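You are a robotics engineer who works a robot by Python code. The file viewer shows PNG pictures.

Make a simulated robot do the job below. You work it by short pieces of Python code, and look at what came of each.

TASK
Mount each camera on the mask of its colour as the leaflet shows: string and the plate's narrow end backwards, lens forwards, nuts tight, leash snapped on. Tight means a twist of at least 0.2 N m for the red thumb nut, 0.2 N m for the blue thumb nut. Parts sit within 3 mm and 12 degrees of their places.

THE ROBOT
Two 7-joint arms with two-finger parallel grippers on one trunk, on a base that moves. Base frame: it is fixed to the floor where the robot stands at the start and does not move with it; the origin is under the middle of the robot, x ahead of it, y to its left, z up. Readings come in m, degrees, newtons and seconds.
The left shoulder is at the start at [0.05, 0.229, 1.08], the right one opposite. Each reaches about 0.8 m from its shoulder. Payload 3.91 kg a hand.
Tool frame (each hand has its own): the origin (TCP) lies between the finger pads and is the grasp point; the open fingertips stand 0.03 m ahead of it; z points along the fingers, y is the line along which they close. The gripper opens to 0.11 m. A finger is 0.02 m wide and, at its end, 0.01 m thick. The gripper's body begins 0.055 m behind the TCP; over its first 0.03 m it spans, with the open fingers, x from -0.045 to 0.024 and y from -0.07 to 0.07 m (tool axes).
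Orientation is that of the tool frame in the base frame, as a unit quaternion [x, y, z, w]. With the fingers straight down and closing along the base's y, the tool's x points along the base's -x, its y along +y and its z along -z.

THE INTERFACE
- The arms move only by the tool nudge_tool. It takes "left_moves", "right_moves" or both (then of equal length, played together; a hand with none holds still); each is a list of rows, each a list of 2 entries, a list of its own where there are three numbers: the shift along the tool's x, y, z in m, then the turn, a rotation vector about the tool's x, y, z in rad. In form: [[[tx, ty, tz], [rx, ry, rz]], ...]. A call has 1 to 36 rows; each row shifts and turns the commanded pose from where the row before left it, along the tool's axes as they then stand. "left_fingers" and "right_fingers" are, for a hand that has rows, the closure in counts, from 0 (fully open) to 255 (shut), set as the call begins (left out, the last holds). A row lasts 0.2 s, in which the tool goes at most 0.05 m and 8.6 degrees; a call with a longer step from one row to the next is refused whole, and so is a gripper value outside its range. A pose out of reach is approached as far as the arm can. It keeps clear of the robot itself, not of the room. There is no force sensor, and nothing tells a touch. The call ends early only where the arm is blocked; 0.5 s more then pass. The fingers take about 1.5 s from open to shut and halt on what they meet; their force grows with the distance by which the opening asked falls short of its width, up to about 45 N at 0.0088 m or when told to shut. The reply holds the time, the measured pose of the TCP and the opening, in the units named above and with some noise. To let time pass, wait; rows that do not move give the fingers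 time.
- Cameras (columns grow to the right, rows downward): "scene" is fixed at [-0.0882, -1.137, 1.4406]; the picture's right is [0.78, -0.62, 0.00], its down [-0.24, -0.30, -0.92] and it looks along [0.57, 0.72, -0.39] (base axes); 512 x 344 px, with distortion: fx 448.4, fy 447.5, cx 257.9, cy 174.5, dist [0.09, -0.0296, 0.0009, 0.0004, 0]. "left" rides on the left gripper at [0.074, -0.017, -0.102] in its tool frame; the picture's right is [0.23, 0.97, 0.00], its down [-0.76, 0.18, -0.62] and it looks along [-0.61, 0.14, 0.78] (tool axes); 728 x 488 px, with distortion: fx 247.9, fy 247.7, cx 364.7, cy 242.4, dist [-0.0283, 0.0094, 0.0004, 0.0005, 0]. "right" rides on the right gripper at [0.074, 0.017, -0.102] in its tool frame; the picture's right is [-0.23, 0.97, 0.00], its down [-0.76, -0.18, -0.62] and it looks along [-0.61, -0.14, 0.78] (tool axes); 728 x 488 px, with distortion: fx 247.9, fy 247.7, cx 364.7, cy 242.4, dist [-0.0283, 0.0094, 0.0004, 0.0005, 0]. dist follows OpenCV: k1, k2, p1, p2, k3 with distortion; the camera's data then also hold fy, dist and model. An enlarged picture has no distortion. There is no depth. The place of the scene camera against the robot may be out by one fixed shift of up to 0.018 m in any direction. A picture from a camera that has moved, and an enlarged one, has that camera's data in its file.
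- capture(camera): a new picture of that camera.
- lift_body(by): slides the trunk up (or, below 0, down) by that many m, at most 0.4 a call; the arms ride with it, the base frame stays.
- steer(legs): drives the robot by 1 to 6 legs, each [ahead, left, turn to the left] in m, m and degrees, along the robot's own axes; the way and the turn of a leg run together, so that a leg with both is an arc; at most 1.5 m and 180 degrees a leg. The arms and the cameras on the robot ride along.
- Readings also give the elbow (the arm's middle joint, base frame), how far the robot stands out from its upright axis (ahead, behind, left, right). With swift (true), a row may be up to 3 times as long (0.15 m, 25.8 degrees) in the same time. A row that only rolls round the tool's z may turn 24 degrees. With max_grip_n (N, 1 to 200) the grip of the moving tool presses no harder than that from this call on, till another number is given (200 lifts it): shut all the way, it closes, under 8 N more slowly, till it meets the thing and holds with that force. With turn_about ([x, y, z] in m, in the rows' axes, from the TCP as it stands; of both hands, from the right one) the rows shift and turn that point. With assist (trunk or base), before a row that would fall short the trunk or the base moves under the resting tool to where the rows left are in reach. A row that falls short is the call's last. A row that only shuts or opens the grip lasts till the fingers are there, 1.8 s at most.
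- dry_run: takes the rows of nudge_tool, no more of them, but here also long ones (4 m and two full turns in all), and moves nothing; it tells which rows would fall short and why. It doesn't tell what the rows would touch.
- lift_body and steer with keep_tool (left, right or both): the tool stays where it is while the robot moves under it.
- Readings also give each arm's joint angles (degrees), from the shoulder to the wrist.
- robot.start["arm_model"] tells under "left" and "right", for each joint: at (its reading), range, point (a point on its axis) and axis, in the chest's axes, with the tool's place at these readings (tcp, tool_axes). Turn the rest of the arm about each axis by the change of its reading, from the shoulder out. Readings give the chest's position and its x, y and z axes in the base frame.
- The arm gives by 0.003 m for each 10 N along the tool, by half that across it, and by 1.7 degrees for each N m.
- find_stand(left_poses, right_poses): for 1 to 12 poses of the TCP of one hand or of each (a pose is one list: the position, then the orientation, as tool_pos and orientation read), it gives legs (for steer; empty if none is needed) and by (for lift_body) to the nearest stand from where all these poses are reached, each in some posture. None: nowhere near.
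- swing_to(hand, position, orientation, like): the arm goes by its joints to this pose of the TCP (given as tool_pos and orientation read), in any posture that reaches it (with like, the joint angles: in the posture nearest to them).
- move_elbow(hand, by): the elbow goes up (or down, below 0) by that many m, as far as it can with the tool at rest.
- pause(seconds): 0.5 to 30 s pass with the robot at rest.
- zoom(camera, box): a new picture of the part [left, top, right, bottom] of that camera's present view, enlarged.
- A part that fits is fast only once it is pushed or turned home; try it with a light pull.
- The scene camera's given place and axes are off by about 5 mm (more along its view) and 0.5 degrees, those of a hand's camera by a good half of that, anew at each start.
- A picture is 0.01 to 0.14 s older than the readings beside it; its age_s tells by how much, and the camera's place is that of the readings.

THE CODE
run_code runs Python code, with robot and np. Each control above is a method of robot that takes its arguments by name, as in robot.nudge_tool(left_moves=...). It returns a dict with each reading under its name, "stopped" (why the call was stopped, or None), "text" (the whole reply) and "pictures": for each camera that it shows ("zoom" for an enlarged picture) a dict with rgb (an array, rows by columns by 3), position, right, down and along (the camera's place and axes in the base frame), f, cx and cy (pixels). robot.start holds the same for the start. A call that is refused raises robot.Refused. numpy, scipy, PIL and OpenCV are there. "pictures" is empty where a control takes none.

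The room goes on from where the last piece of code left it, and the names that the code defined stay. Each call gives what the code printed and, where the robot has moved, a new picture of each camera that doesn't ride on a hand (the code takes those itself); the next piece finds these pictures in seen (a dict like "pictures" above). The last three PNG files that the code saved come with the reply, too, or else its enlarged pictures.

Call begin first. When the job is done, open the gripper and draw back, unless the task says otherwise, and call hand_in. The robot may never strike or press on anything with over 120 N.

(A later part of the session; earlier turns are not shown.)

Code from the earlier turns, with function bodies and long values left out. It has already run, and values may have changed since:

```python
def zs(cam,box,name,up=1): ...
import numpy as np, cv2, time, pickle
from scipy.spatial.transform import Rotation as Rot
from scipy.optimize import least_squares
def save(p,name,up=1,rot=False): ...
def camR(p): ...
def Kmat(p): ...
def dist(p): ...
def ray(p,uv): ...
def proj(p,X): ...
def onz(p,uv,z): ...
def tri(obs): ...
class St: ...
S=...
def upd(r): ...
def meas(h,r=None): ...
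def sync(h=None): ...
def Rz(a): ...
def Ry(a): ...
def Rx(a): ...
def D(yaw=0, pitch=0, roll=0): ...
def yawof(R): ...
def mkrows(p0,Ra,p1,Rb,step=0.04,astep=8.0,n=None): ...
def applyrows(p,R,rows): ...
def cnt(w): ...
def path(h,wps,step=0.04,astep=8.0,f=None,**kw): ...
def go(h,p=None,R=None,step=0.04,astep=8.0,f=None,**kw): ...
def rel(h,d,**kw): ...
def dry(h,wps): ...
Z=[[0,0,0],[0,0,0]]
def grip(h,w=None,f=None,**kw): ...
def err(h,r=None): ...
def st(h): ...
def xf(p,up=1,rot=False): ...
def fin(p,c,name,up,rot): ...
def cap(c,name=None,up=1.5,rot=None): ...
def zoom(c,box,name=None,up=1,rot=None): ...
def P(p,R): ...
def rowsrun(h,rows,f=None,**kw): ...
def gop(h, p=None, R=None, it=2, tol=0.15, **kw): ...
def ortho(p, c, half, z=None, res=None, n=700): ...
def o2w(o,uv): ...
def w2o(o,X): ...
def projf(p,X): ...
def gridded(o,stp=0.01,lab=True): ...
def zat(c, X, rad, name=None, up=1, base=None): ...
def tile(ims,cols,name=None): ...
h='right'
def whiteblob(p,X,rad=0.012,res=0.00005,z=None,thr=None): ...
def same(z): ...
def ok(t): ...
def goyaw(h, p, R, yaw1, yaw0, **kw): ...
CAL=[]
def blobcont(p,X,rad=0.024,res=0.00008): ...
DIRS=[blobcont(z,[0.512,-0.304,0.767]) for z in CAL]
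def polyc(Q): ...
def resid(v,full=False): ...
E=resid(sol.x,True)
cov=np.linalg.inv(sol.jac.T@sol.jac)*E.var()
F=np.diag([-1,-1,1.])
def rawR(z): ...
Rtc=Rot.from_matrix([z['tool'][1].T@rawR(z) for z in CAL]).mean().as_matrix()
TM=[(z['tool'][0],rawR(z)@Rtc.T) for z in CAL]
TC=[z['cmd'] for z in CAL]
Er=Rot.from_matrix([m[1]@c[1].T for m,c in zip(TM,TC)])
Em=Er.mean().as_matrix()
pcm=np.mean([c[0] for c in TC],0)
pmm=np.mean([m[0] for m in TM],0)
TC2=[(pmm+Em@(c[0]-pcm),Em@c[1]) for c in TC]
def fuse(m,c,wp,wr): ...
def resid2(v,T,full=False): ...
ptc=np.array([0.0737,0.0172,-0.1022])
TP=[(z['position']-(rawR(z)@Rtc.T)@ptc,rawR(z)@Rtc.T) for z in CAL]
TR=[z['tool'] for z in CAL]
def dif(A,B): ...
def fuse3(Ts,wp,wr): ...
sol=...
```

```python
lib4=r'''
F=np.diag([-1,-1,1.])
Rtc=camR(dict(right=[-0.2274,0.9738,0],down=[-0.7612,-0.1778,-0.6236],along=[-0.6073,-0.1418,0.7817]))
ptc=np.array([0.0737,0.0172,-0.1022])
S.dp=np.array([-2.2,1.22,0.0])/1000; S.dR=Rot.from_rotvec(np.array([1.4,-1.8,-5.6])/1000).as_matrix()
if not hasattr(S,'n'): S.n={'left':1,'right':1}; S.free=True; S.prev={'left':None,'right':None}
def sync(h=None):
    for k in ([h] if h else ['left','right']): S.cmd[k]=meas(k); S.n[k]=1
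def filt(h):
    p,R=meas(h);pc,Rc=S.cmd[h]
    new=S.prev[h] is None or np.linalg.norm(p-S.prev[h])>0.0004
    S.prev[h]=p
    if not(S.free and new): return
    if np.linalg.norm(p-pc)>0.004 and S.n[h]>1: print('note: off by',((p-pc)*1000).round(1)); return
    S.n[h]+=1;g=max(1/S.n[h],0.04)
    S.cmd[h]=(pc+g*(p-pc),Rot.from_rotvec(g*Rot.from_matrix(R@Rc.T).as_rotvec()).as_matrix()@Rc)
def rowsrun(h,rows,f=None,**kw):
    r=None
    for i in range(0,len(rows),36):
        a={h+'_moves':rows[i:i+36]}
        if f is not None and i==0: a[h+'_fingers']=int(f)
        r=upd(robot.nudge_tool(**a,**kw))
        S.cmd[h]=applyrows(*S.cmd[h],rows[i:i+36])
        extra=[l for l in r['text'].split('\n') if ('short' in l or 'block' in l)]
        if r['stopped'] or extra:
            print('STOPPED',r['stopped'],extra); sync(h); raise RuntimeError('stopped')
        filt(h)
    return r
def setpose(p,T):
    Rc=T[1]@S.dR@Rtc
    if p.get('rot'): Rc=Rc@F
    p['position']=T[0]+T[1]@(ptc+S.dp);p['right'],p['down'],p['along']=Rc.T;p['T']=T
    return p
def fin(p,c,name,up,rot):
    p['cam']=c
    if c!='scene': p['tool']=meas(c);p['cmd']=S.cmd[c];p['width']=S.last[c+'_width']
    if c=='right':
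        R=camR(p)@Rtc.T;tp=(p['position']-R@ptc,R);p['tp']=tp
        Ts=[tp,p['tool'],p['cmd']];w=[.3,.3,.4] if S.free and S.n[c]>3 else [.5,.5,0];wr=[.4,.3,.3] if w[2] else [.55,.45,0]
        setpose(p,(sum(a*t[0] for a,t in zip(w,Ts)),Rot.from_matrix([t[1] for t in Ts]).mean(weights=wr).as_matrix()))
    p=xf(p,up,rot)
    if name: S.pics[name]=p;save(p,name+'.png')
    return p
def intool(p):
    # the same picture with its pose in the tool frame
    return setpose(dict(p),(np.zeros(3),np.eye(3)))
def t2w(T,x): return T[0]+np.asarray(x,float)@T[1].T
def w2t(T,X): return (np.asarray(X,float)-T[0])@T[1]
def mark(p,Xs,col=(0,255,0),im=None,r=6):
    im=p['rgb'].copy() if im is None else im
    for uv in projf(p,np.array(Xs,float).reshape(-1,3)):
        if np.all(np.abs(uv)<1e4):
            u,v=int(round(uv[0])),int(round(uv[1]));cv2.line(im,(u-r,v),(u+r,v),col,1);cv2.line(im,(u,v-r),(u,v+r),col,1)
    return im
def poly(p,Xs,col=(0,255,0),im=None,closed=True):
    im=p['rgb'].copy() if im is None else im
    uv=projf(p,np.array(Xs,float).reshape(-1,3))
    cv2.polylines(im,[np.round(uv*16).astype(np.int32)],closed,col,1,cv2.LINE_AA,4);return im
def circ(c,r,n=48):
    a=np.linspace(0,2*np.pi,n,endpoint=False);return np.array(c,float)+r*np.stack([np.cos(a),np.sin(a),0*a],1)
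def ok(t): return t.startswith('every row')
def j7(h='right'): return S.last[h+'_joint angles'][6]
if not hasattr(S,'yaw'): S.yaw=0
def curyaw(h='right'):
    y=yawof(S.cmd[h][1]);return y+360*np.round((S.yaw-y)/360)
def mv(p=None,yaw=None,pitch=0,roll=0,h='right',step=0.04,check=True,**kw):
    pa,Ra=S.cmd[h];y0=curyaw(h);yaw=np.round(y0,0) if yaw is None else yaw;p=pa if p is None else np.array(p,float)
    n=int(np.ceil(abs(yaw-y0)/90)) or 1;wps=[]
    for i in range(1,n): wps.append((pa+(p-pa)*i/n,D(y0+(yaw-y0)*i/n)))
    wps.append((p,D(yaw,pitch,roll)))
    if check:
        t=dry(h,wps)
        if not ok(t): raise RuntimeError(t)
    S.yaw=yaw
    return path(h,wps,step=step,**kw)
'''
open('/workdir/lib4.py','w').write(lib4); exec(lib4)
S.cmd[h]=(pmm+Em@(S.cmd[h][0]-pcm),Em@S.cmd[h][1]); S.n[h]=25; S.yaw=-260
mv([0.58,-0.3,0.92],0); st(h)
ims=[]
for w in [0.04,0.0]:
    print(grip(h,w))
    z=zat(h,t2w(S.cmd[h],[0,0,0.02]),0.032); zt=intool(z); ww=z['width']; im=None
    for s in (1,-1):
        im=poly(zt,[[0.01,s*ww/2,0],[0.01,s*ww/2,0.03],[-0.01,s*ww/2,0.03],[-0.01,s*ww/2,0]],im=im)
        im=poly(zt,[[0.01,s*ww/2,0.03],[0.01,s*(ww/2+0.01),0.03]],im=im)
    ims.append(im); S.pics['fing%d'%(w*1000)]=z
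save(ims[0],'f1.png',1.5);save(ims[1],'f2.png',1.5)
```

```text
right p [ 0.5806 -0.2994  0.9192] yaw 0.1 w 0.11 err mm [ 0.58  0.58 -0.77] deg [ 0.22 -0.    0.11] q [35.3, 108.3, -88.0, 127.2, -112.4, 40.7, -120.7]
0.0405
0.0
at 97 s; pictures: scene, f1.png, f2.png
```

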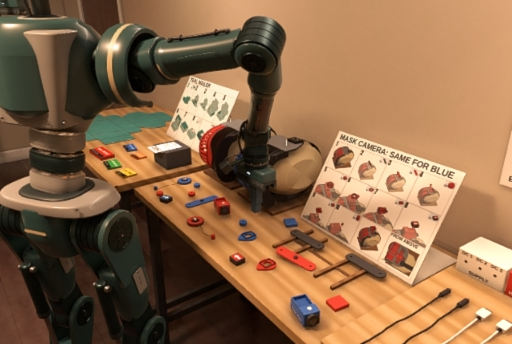

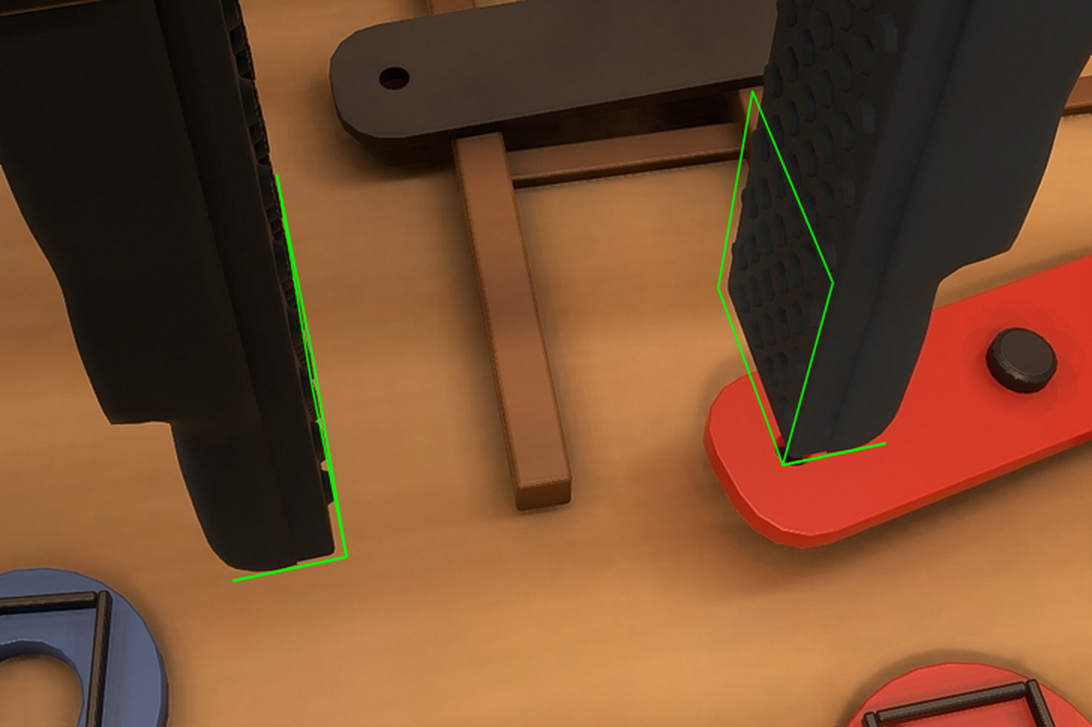

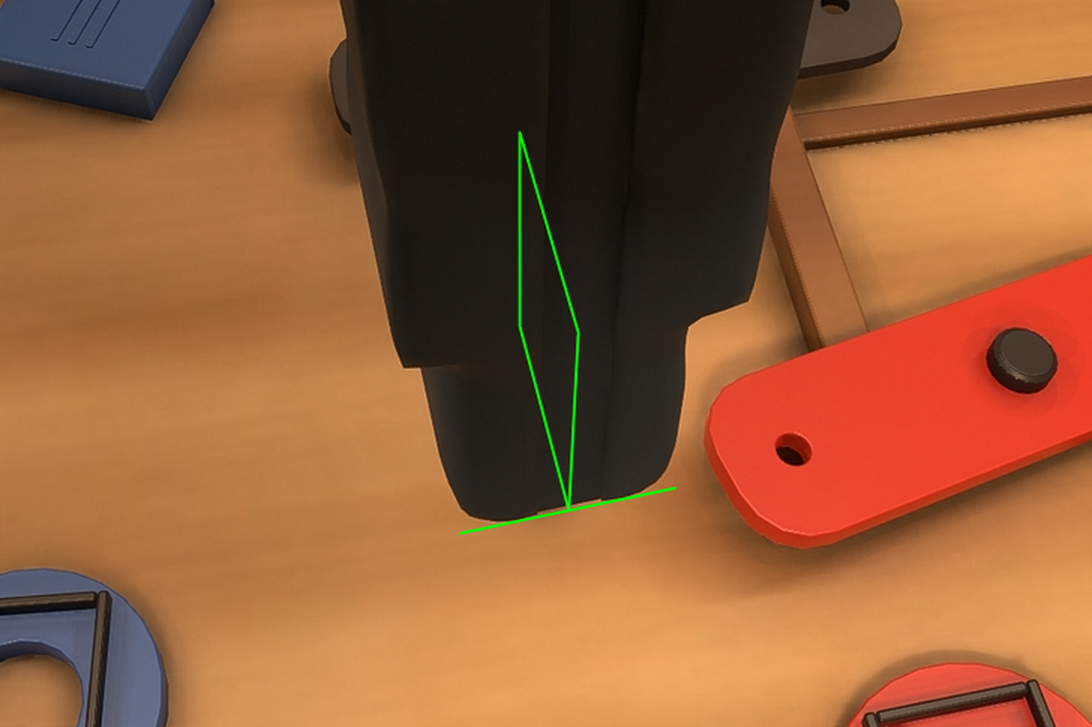

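```python
grip(h,0.11)
mv([0.62,-0.25,1.1],0); mv([0.83,-0.07,1.07],0); st(h)
cap(h,'m0'); zat(h,[0.845,-0.07,0.975],0.06,'mz0',1.5)
mv([0.84,-0.07,1.07],-90); st(h)
zat(h,[0.845,-0.07,0.975],0.06,'mz1',1.5)
```

```text
right p [ 0.829  -0.068   1.0687] yaw 0.1 w 0.1099 err mm [-0.96  1.92 -1.25] deg [0.22 0.11 0.11] q [62.2, 52.4, -49.4, 82.4, -109.2, 104.8, -128.5]
right p [ 0.8402 -0.069   1.0676] yaw -90.0 w 0.1099 err mm [ 0.19  0.96 -2.3 ] deg [ 0.16  0.   -0.  ] q [62.2, 50.7, -47.8, 79.5, -111.2, 105.5, -40.7]
at 105 s; pictures: scene, m0.png, mz0.png, mz1.png
```

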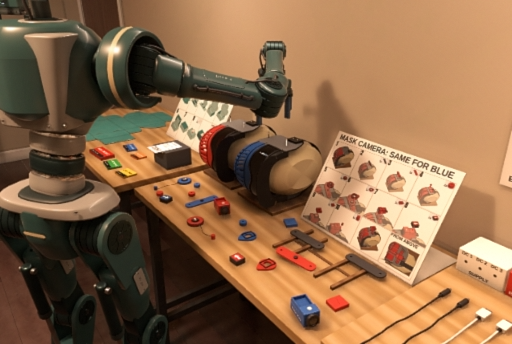

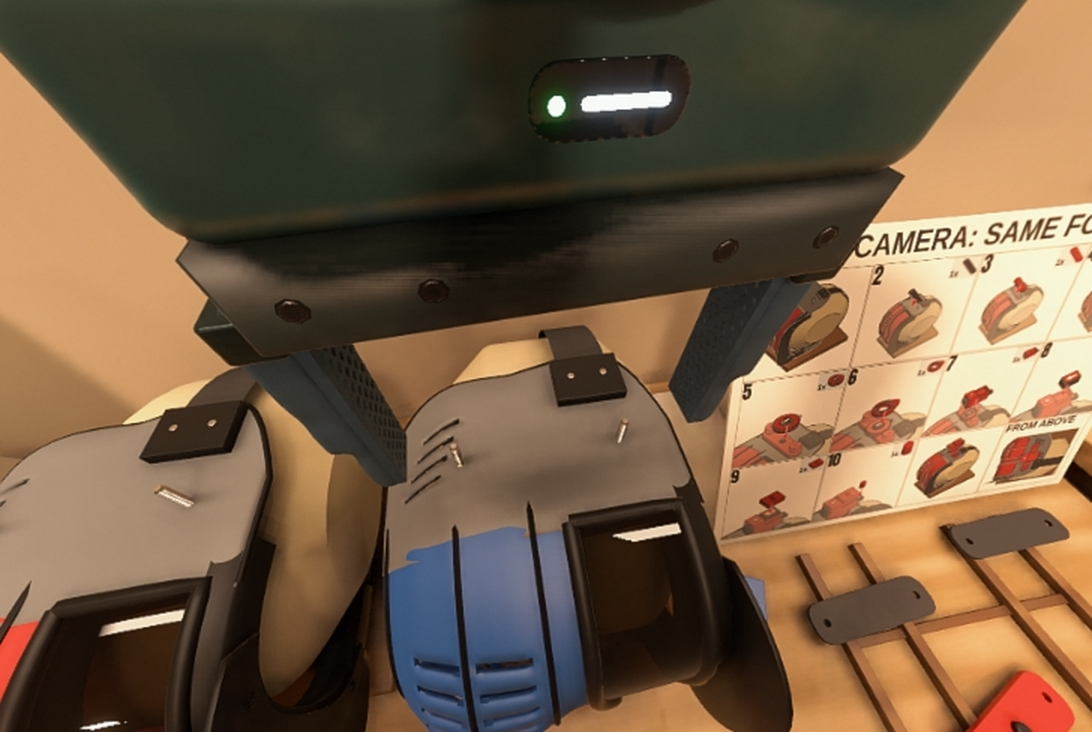

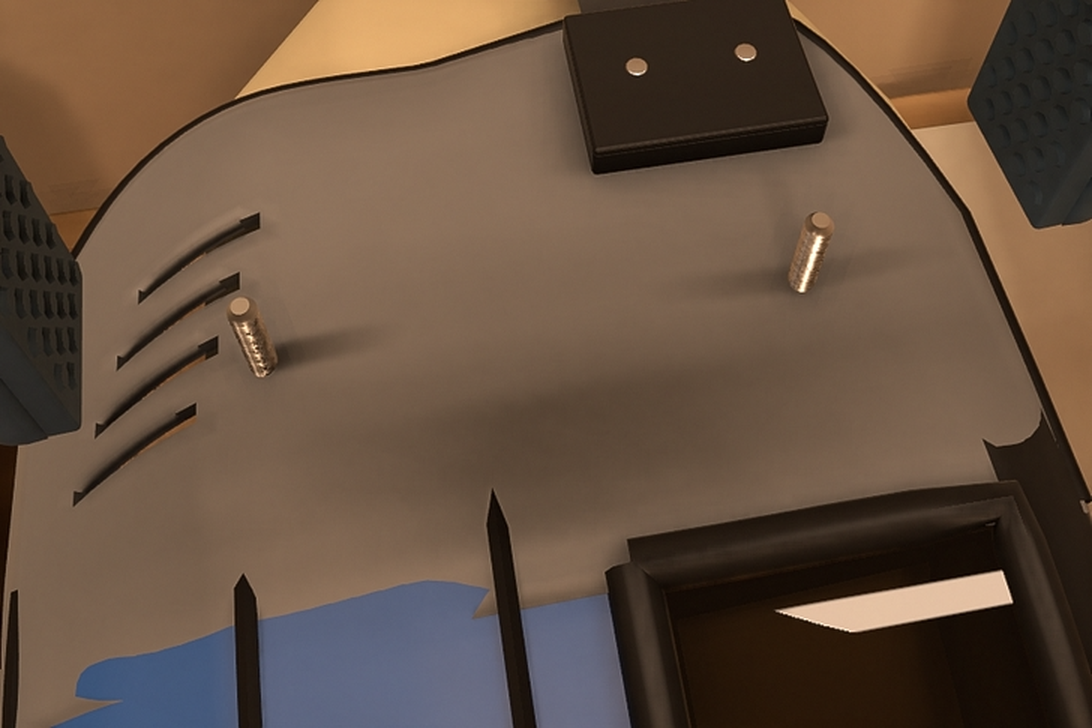

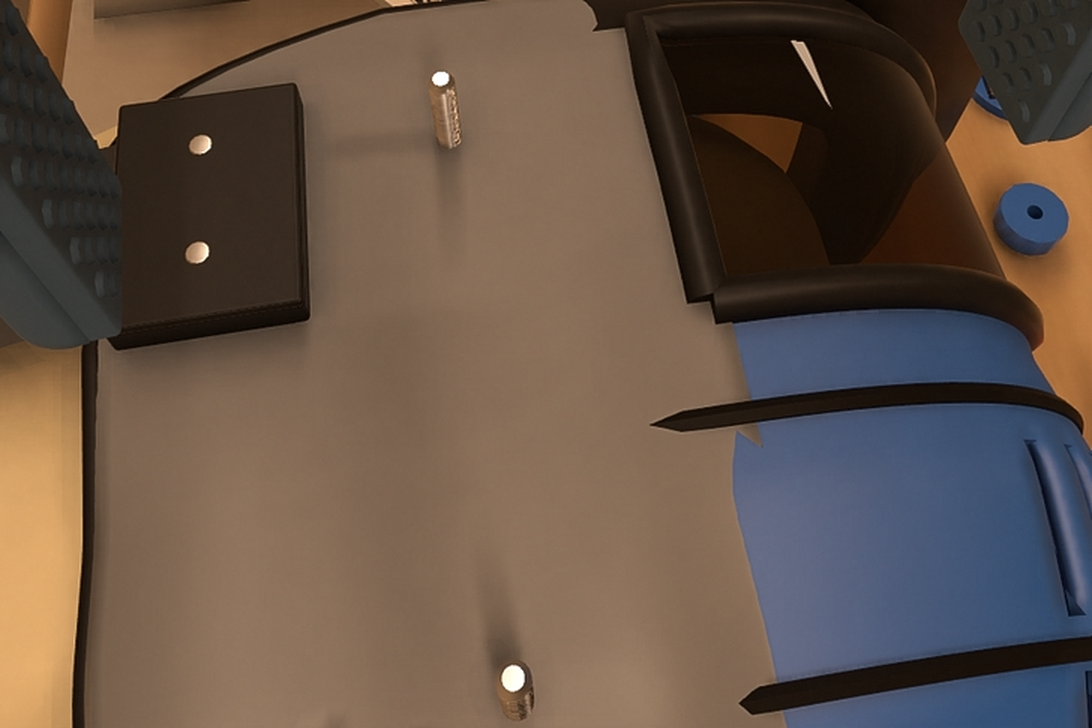

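```python
m0,m1=S.pics['mz0'],S.pics['mz1']
obs=dict(b1=[(m0,(239.5,305)),(m1,(513,678))],b2=[(m0,(820,220)),(m1,(440.5,78))],rv1=[(m0,(637,66)),(m1,(198,252))],rv2=[(m0,(745.5,52)),(m1,(200.5,144))],
 b1b=[(m0,(264,367)),(m1,(517,706))],b2b=[(m0,(802,283)),(m1,(450,139))])
LM={}
for k,v in obs.items(): LM[k],e=tri(v); print(k,LM[k],e*1000)
S.n[h]=2
mv([0.85,-0.07,1.07],-180); st(h)
z=zat(h,[0.845,-0.07,0.975],0.06,'mz2',1.5); save(mark(z,list(LM.values())),'mz2.png')
mv([0.84,-0.07,1.07],-270); st(h)
z=zat(h,[0.845,-0.07,0.975],0.06,'mz3',1.5); save(mark(z,list(LM.values())),'mz3.png')
```

```text
b1 [ 0.859  -0.0234  0.9884] [0.4374 0.4374]
b2 [ 0.8533 -0.1196  0.9885] [0.5183 0.5183]
rv1 [ 0.9006 -0.1014  0.976 ] [0.4051 0.4051]
rv2 [ 0.8993 -0.1234  0.9759] [0.503 0.503]
b1b [ 0.8593 -0.0231  0.9644] [0.4276 0.4276]
b2b [ 0.8532 -0.1201  0.966 ] [0.4218 0.4218]
right p [ 0.8497 -0.0695  1.0695] yaw -179.9 w 0.1099 err mm [-0.2   0.33 -0.33] deg [0.15 0.   0.08] q [62.9, 49.6, -47.6, 76.5, -112.3, 105.2, 47.4]
right p [ 0.8399 -0.0685  1.0682] yaw 89.8 w 0.1099 err mm [-0.07  1.12 -1.35] deg [-0.   -0.24 -0.12] q [62.0, 50.7, -47.6, 79.8, -111.6, 105.5, 139.7]
at 110 s; pictures: scene, mz2.png, mz3.png
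```

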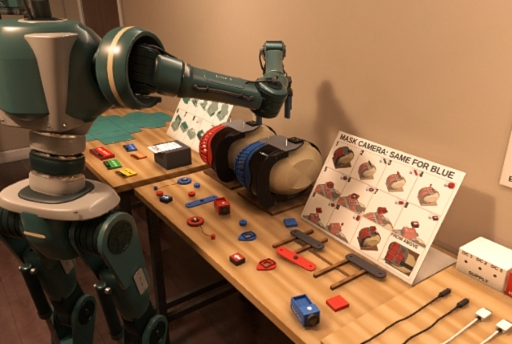

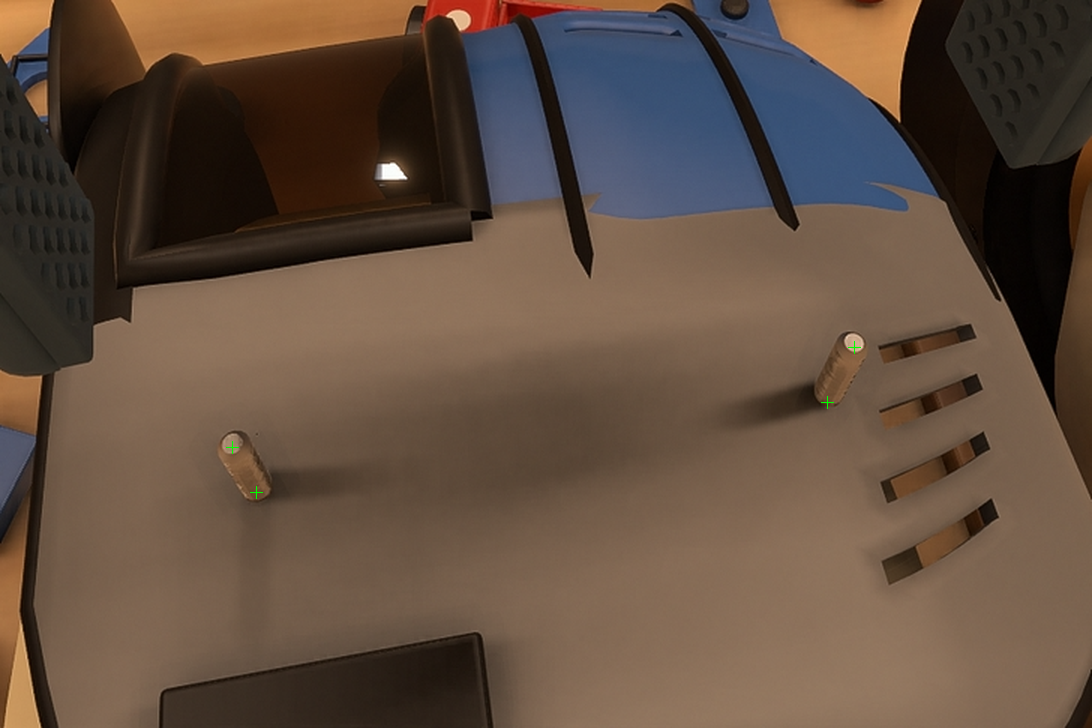

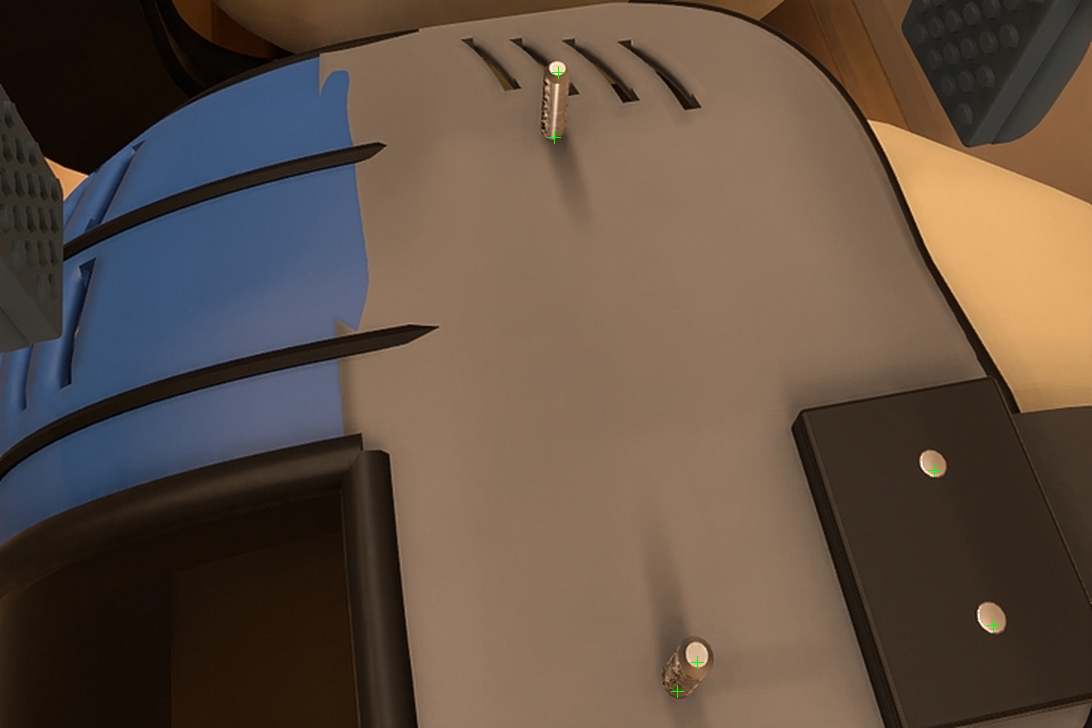

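```python
m2,m3=S.pics['mz2'],S.pics['mz3']
obs['b1']+=[(m2,(853.5,342.5)),(m3,(557.5,68))]; obs['b2']+=[(m2,(232,442)),(m3,(696,653.5))]
obs['rv1']+=[(m3,(933,463))]; obs['rv2']+=[(m3,(991,617))]
for k,v in obs.items(): LM[k],e=tri(v); print(k,LM[k],e*1000)
d=LM['b1']-LM['b2']; print(np.linalg.norm(d),np.degrees(np.arctan2(-d[0],d[1])))
mv([0.72,-0.3,1.1],-90); 
print(dry(h,[([0.72,-0.34,0.87],D(-90))]))
mv([0.70,-0.34,0.9],-90); S.n[h]=2; mv([0.72,-0.34,0.87],-90); st(h)
cap(h,'p0'); zat(h,[0.73,-0.34,0.78],0.06,'pz0',1.5)
```

```text
b1 [ 0.8588 -0.0234  0.9893] [0.4973 0.5171 0.1666 0.246 ]
b2 [ 0.8531 -0.1191  0.9895] [0.6652 0.5418 0.3207 0.3985]
rv1 [ 0.9002 -0.1009  0.9769] [0.5537 0.4608 0.3224]
rv2 [ 0.899  -0.1227  0.9769] [0.6231 0.5767 0.3246]
b1b [ 0.8593 -0.0231  0.9644] [0.4276 0.4276]
b2b [ 0.8532 -0.1201  0.966 ] [0.4218 0.4218]
0.09591098580808397 -3.4191113422945016
every row is in reach
right p [ 0.7208 -0.34    0.8699] yaw -90.2 w 0.1099 err mm [ 0.53  0.   -0.07] deg [-0.11  0.22 -0.11] q [35.8, 91.1, -78.3, 91.8, -90.4, 47.9, -58.9]
at 118 s; pictures: scene, p0.png, pz0.png
```

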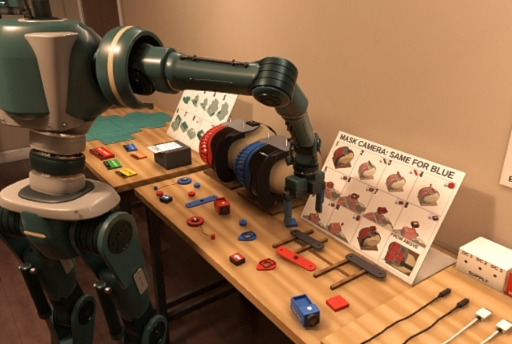

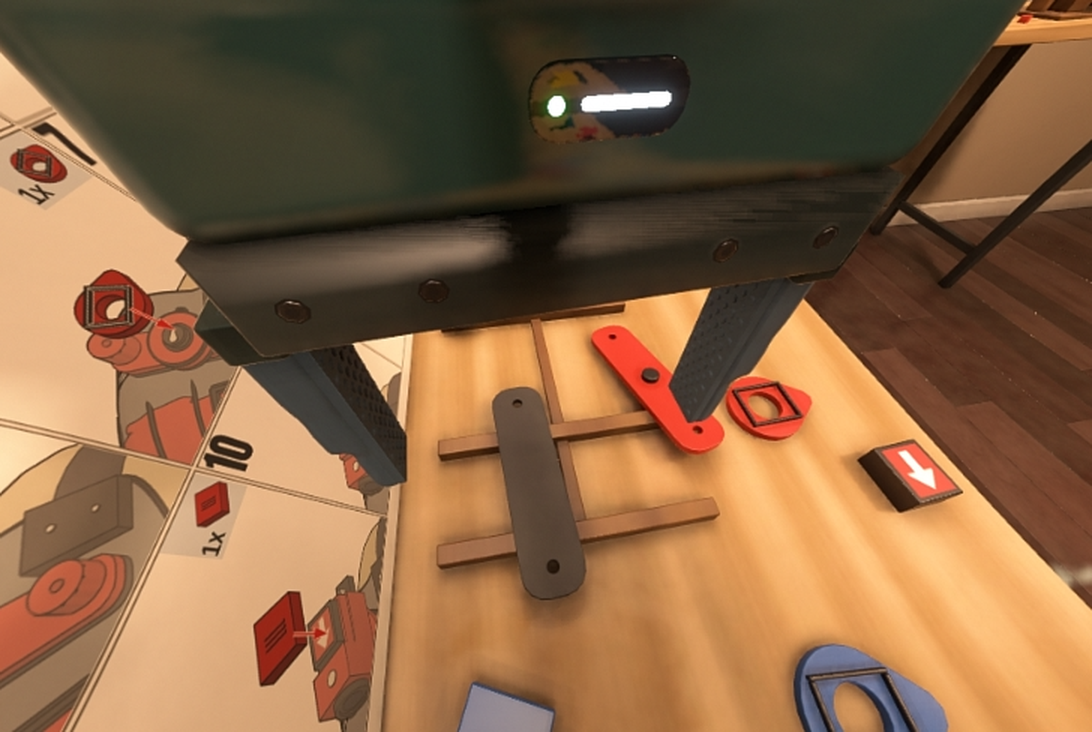

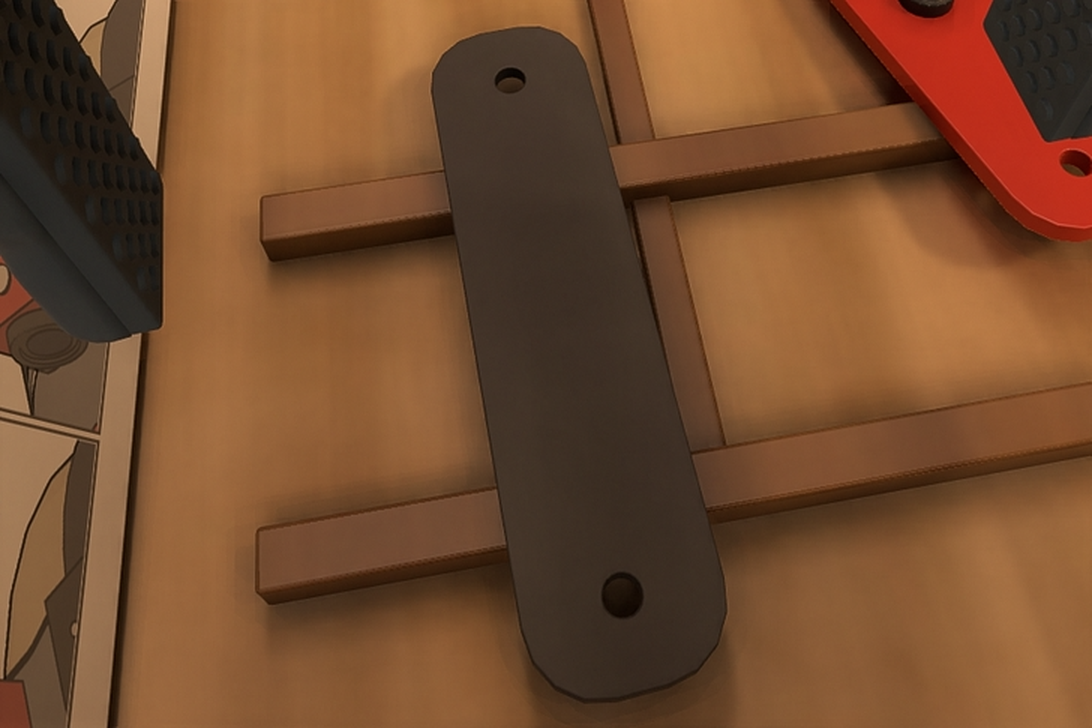

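```python
mv([0.70,-0.34,0.87],0); st(h)
zat(h,[0.73,-0.34,0.78],0.05,'pz1',1.5)
mv([0.70,-0.50,0.87],0); st(h)
zat(h,[0.75,-0.52,0.78],0.05,'pz2',1.5)
mv([0.72,-0.50,0.87],-90); st(h)
zat(h,[0.75,-0.52,0.78],0.06,'pz3',1.5)
```

```text
right p [ 0.7    -0.3403  0.8703] yaw 0.1 w 0.1099 err mm [ 0.   -0.22  0.22] deg [ 0.17 -0.09  0.09] q [31.7, 93.9, -77.3, 96.6, -91.9, 44.3, -146.2]
Traceback (most recent call last):
  File "code24", line 4, in <module>
    mv([0.70,-0.50,0.87],0); st(h)
    ~~^^^^^^^^^^^^^^^^^^^^^
RuntimeError: right hand would fall short: row 1 (row 1: joint 7 at its end (1 is at the shoulder); short by 0.042 m and 1.0 degrees; another posture of the arm reaches the last pose; with assist the robot looks for a place from which the rows are in reach)
at 120 s; pictures: scene, pz1.png
```

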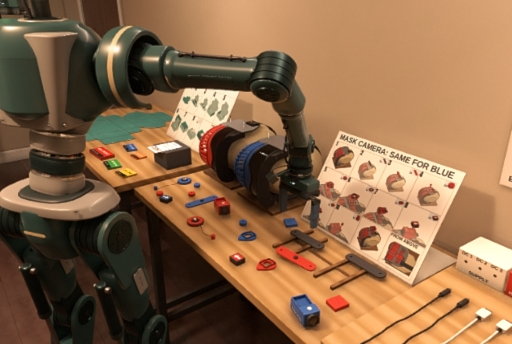

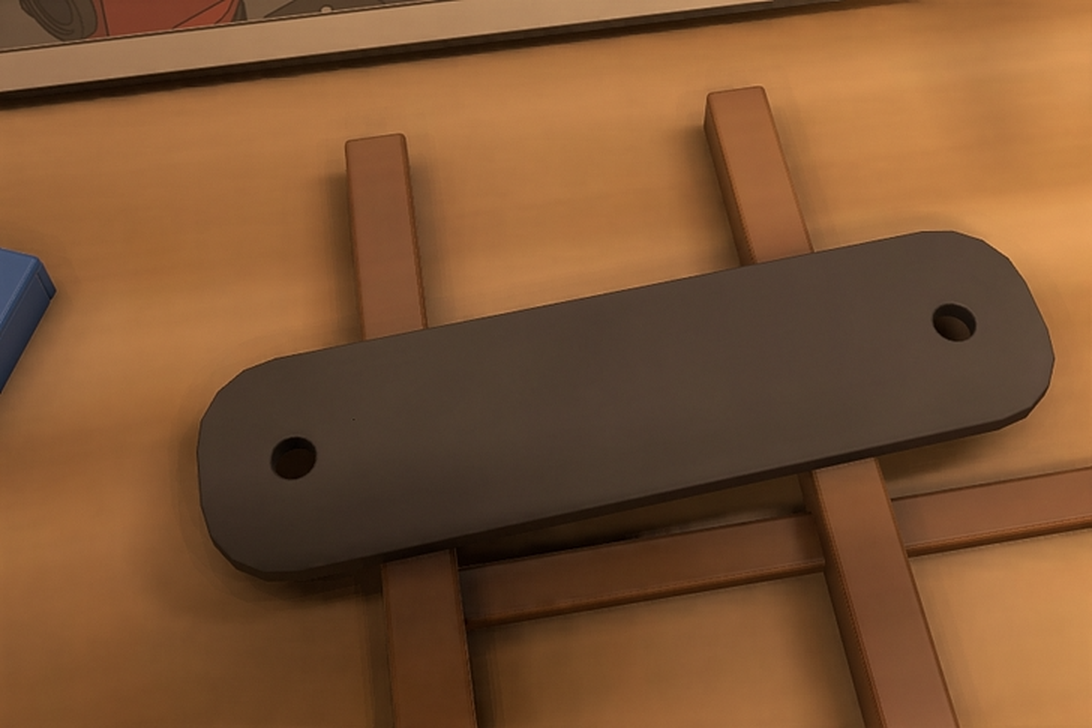

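```python
q0,q1=S.pics['pz0'],S.pics['pz1']
for k,v in dict(h1=[(q0,(622,595)),(q1,(293.5,458))],h2=[(q0,(510,80.5)),(q1,(954.5,322))],railc1=[(q0,(256,528)),(q1,(405,135))],railc2=[(q0,(258,592)),(q1,(346,141))],railc3=[(q0,(261,197)),(q1,(765,87))]).items():
    X,e=tri(v); LM['pad1'+k]=X; print(k,X,e*1000)
d=LM['pad1h1']-LM['pad1h2']; print(np.linalg.norm(d),np.degrees(np.arctan2(-d[0],d[1])))
c=(LM['pad1h1']+LM['pad1h2'])/2
save(gridded(ortho(q1,c,(0.03,0.07),n=1100)),'o.png')
mv([0.68,-0.48,0.88],-30); st(h)
zat(h,[0.755,-0.52,0.78],0.05,'pz2',1.5)
mv([0.71,-0.48,0.88],-90); st(h)
zat(h,[0.755,-0.52,0.78],0.06,'pz3',1.5)
```

```text
h1 [ 0.7257 -0.3037  0.7748] [0.2632 0.2632]
h2 [ 0.7255 -0.3993  0.7751] [0.1265 0.1265]
railc1 [ 0.7806 -0.3272  0.7693] [0.1082 0.1082]
railc2 [ 0.7806 -0.3175  0.7705] [0.2601 0.2601]
railc3 [ 0.7769 -0.387   0.7696] [0.1432 0.1432]
0.0955208718182891 -0.10416656086378208
right p [ 0.6797 -0.4814  0.8818] yaw -30.1 w 0.1099 err mm [-0.24 -1.12  1.44] deg [ 0.2   0.04 -0.1 ] q [33.4, 101.3, -90.7, 81.5, -61.8, 37.7, -154.0]
right p [ 0.7093 -0.4795  0.8799] yaw -90.2 w 0.1099 err mm [-0.58  0.42 -0.08] deg [ 0.14  0.27 -0.14] q [28.7, 97.3, -82.7, 75.0, -61.9, 42.1, -94.4]
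at 124 s; pictures: scene, o.png, pz2.png, pz3.png
```

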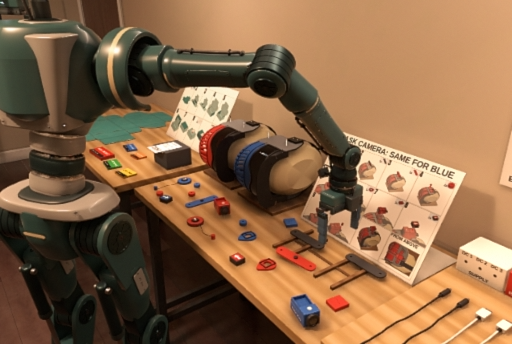

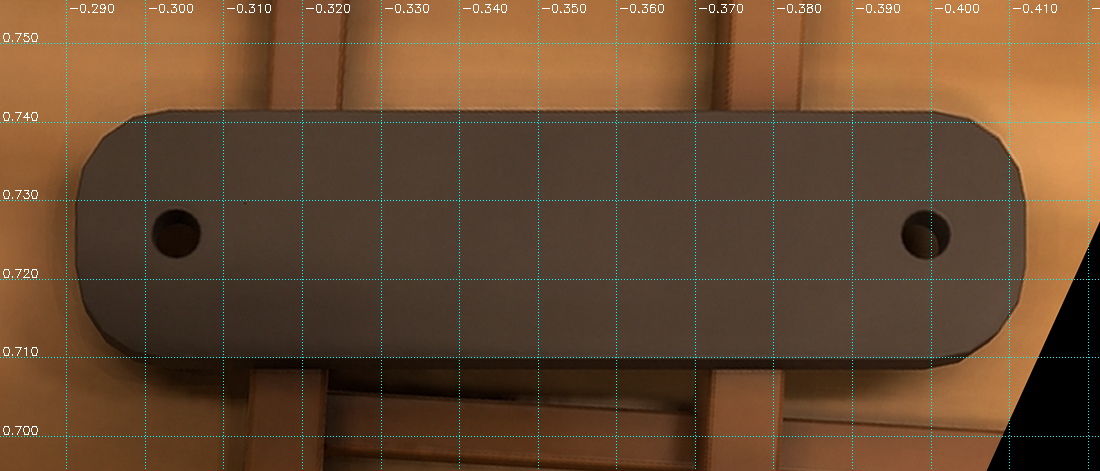

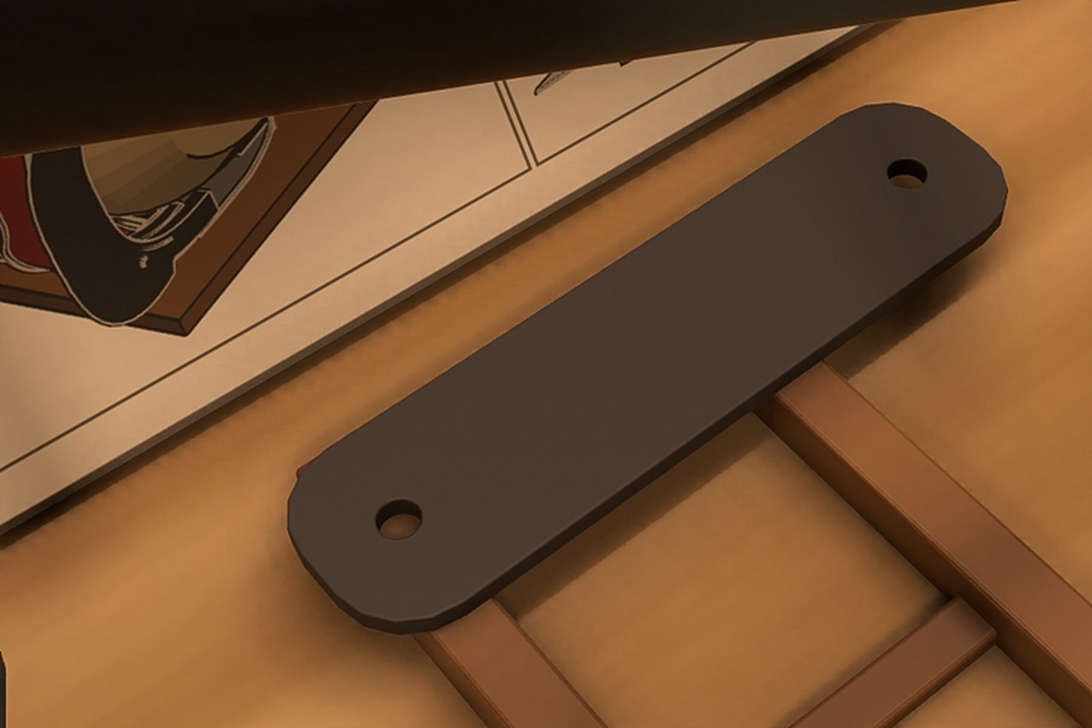

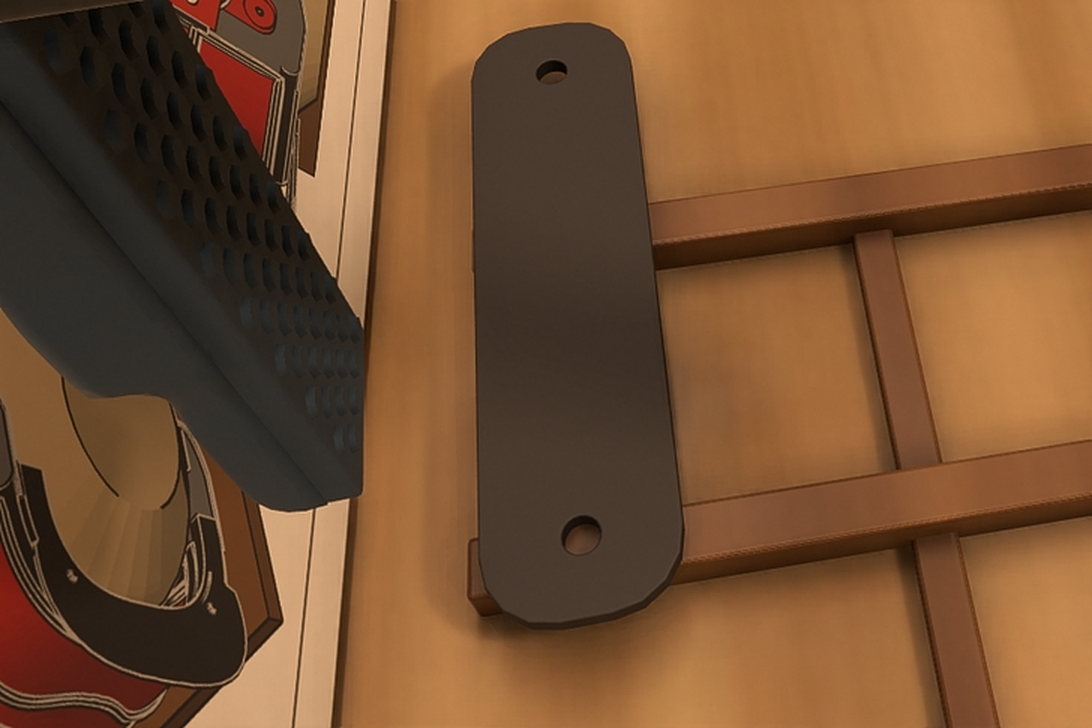

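```python
q0,q1=S.pics['pz2'],S.pics['pz3']
for k,v in dict(h1=[(q0,(399,519.5)),(q1,(581.5,535))],h2=[(q0,(907,173.5)),(q1,(551.5,72))]).items():
    X,e=tri(v); LM['pad2'+k]=X; print(k,X,e*1000)
d=LM['pad2h1']-LM['pad2h2']; print(np.linalg.norm(d),np.degrees(np.arctan2(-d[0],d[1])))
mv([0.55,-0.52,0.90],-90); st(h)
cap(h,'c0'); zat(h,[0.505,-0.56,0.78],0.045,'cz0',1.5)
mv([0.52,-0.56,0.90],-180); st(h)
zat(h,[0.505,-0.56,0.78],0.045,'cz1',1.5)
```

```text
h1 [ 0.7537 -0.4924  0.7711] [0.1443 0.1443]
h2 [ 0.7503 -0.589   0.7717] [0.2109 0.2109]
0.09663081647209362 -2.0206138214307177
right p [ 0.5485 -0.5187  0.9003] yaw -90.0 w 0.1099 err mm [-1.29  1.11  0.26] deg [-0.14 -0.   -0.  ] q [34.4, 115.5, -109.4, 96.7, -49.3, 22.2, -111.5]
right p [ 0.5204 -0.5599  0.9015] yaw -180.0 w 0.1099 err mm [0.35 0.09 1.31] deg [ 0.   0.2 -0. ] q [25.5, 113.7, -112.7, 90.9, -13.2, 20.9, -56.5]
at 128 s; pictures: scene, c0.png, cz0.png, cz1.png
```

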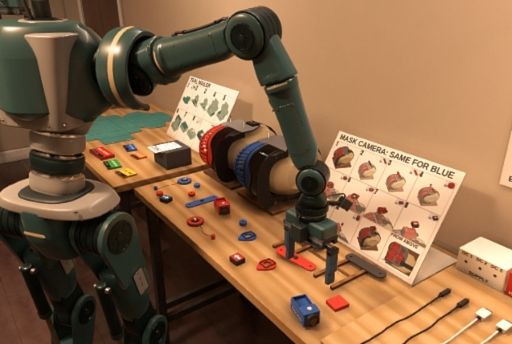

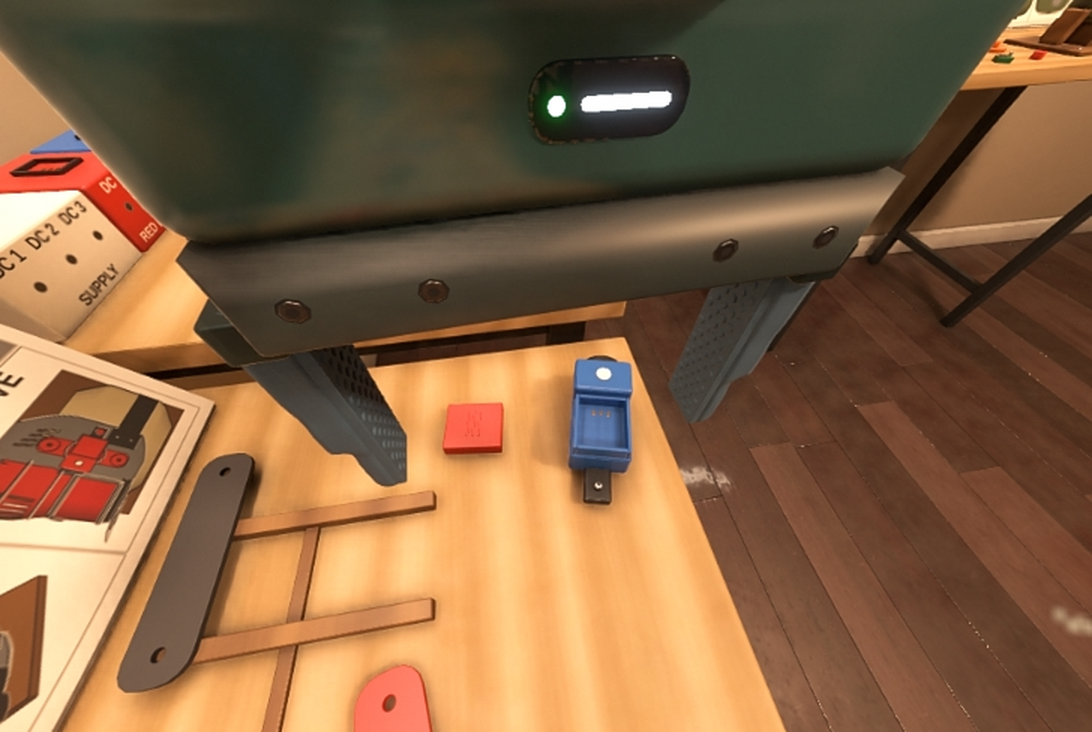

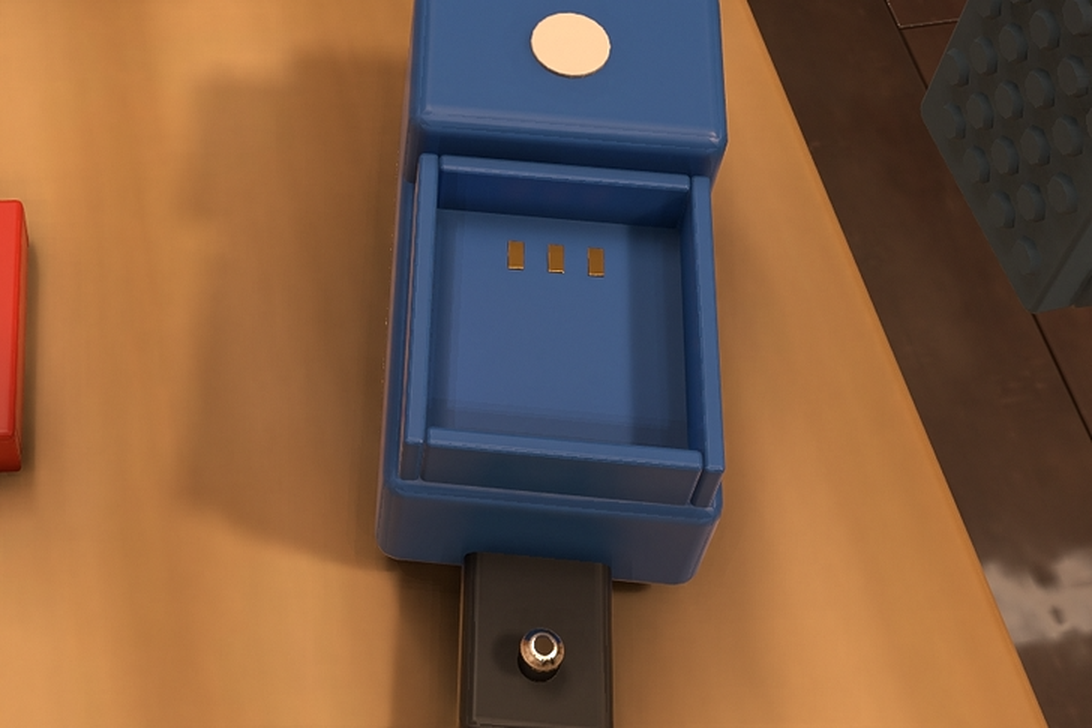

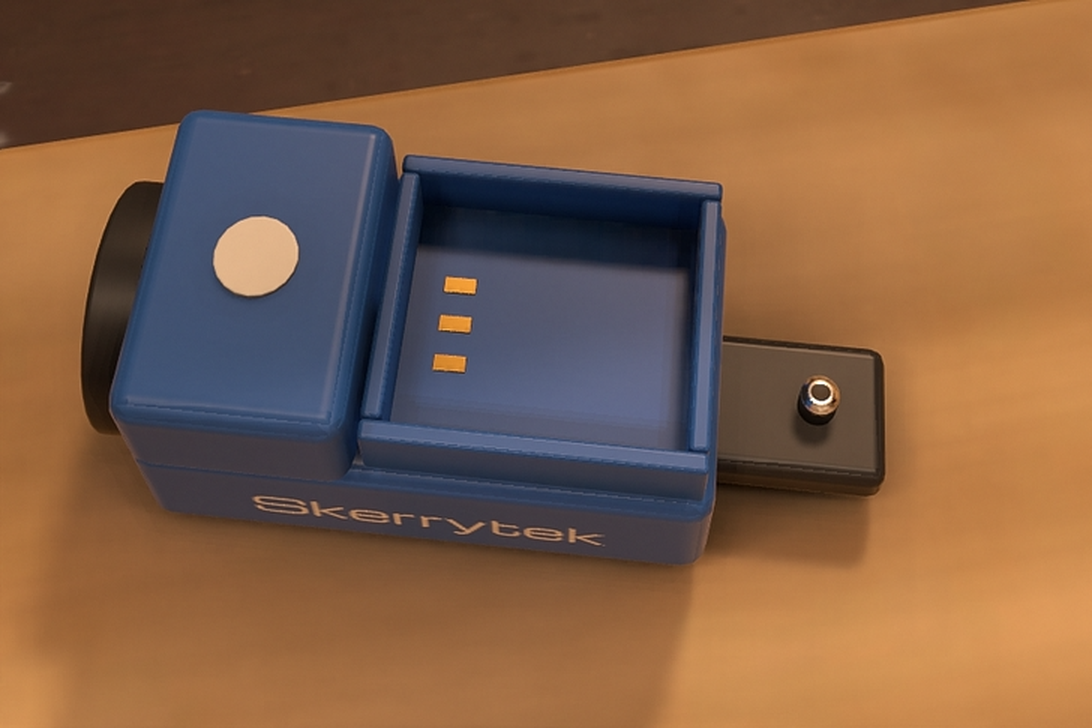

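```python
q0,q1=S.pics['cz0'],S.pics['cz1']
BC={}
for k,v in dict(dot=[(570,44),(256,256)],pin=[(542,644),(820,391)],c1=[(516,255),(449.5,363)],c2=[(556,259),(455,324)],c3=[(596,262),(460,285.5)],
  wFL=[(421,155),(360,423)],wFR=[(710,178),(405,156)],wBL=[(405,426),(711,456)],wBR=[(724,453),(721,184)],bodyBL=[(385,484),(712,503)],botBL=[(379,552),(700,562)]).items():
    X,e=tri([(q0,v[0]),(q1,v[1])]); BC[k]=X; print(k,X,e*1000)
d=BC['dot']-BC['pin']; print(np.linalg.norm(d[:2]),np.degrees(np.arctan2(d[1],d[0])))
save(gridded(ortho(q1,[0.50,-0.555,BC['wFL'][2]],(0.03,0.05),n=1000),0.005),'o.png')
```

```text
dot [ 0.4933 -0.5922  0.8006] [0.0182 0.0182]
pin [ 0.5153 -0.5268  0.7762] [0.093 0.093]
c1 [ 0.5053 -0.5719  0.7862] [0.0143 0.0143]
c2 [ 0.5005 -0.5703  0.786 ] [0.0117 0.0117]
c3 [ 0.4958 -0.5688  0.786 ] [0.0212 0.0212]
wFL [ 0.5145 -0.5833  0.7958] [0.726 0.726]
wFR [ 0.4807 -0.5726  0.7942] [0.0968 0.0968]
wBL [ 0.5276 -0.546   0.7992] [0.3085 0.3085]
wBR [ 0.4943 -0.5355  0.7974] [0.5281 0.5281]
bodyBL [ 0.5291 -0.5453  0.7868] [0.5502 0.5502]
botBL [ 0.5292 -0.5457  0.7665] [0.005 0.005]
0.06901848059794924 -108.61307145753882
at 128 s; pictures: o.png
```

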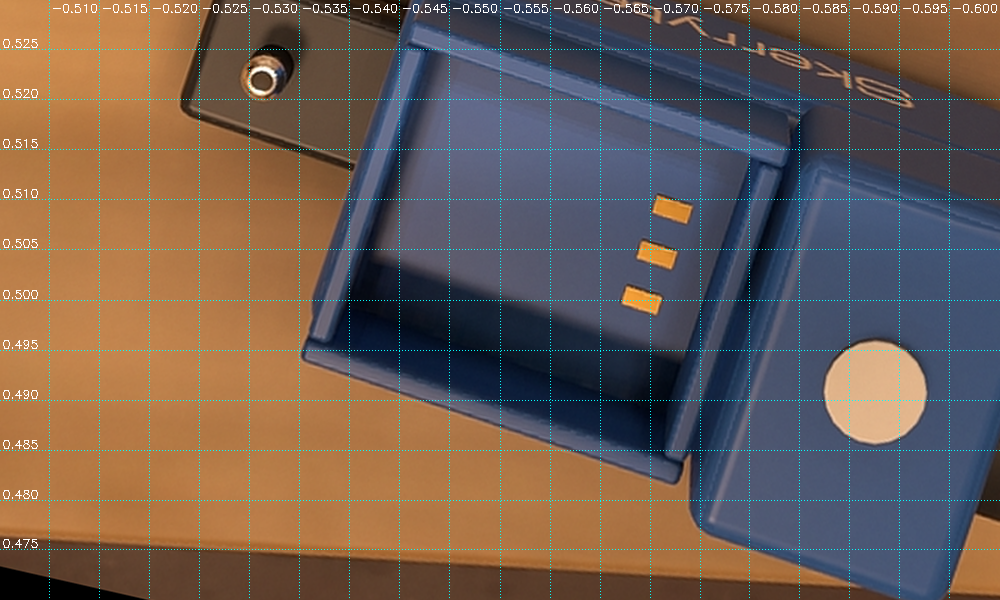

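```python
mv([0.60,-0.45,0.92],-90); mv([0.67,-0.27,0.88],-45); S.n[h]=2
grip(h,0.0); mv([0.67,-0.27,0.83]); mv([0.67,-0.27,0.81]); mv([0.67,-0.27,0.80]); st(h)
S.free=False
for i in range(16):
    rel(h,[0,0,-0.001]); e=err(h)[0]; print('cmd tip %.4f read tip %.4f'%(S.cmd[h][0][2]-0.03,meas(h)[0][2]-0.03),e.round(1))
    if e[2]>2.8: break
for i in range(2):
    rowsrun(h,[Z]); print(err(h)[0].round(1))
for i in range(6):
    rel(h,[0,0,0.001]); e=err(h)[0]; print('cmd tip %.4f read tip %.4f'%(S.cmd[h][0][2]-0.03,meas(h)[0][2]-0.03),e.round(1))
rel(h,[0,0,0.05]); st(h); S.free=True
```

```text
right p [ 0.6706 -0.2707  0.7998] yaw -45.2 w 0.0 err mm [ 0.5  -0.58 -0.17] deg [ 0.07  0.18 -0.15] q [-0.6, 78.6, -45.0, 97.5, -112.5, 48.1, -84.1]
cmd tip 0.7690 read tip 0.7686 [-0.4  1.4 -0.4]
cmd tip 0.7680 read tip 0.7671 [-0.9 -0.3 -0.9]
cmd tip 0.7670 read tip 0.7673 [-1.1  0.6  0.3]
cmd tip 0.7660 read tip 0.7649 [-0.3  0.7 -1.1]
cmd tip 0.7650 read tip 0.7649 [-0.2  0.6 -0.1]
cmd tip 0.7640 read tip 0.7638 [ 0.5 -0.1 -0.2]
cmd tip 0.7630 read tip 0.7625 [ 0.1  0.3 -0.5]
cmd tip 0.7620 read tip 0.7620 [0.8 0.9 0. ]
cmd tip 0.7610 read tip 0.7613 [ 0.1 -0.5  0.3]
cmd tip 0.7600 read tip 0.7595 [-0.6  1.7 -0.5]
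cmd tip 0.7590 read tip 0.7595 [-0.6  1.7  0.5]
cmd tip 0.7580 read tip 0.7595 [-0.6  1.7  1.5]
cmd tip 0.7570 read tip 0.7595 [-0.6  1.7  2.5]
cmd tip 0.7560 read tip 0.7595 [-0.6  1.7  3.5]
[-0.6  1.7  3.5]
[-0.6  1.7  3.5]
cmd tip 0.7570 read tip 0.7595 [-0.6  1.7  2.5]
cmd tip 0.7580 read tip 0.7595 [-0.6  1.7  1.5]
cmd tip 0.7590 read tip 0.7595 [-0.6  1.7  0.5]
cmd tip 0.7600 read tip 0.7595 [-0.6  1.7 -0.5]
cmd tip 0.7610 read tip 0.7595 [-0.6  1.7 -1.5]
cmd tip 0.7620 read tip 0.7610 [-0.9 -0.6 -1. ]
right p [ 0.6705 -0.2699  0.8419] yaw -45.0 w 0.0 err mm [ 0.4   0.22 -0.07] deg [-0.12  0.01  0.  ] q [-1.0, 86.4, -43.9, 104.3, -108.3, 48.2, -82.2]
at 147 s; pictures: scene
```

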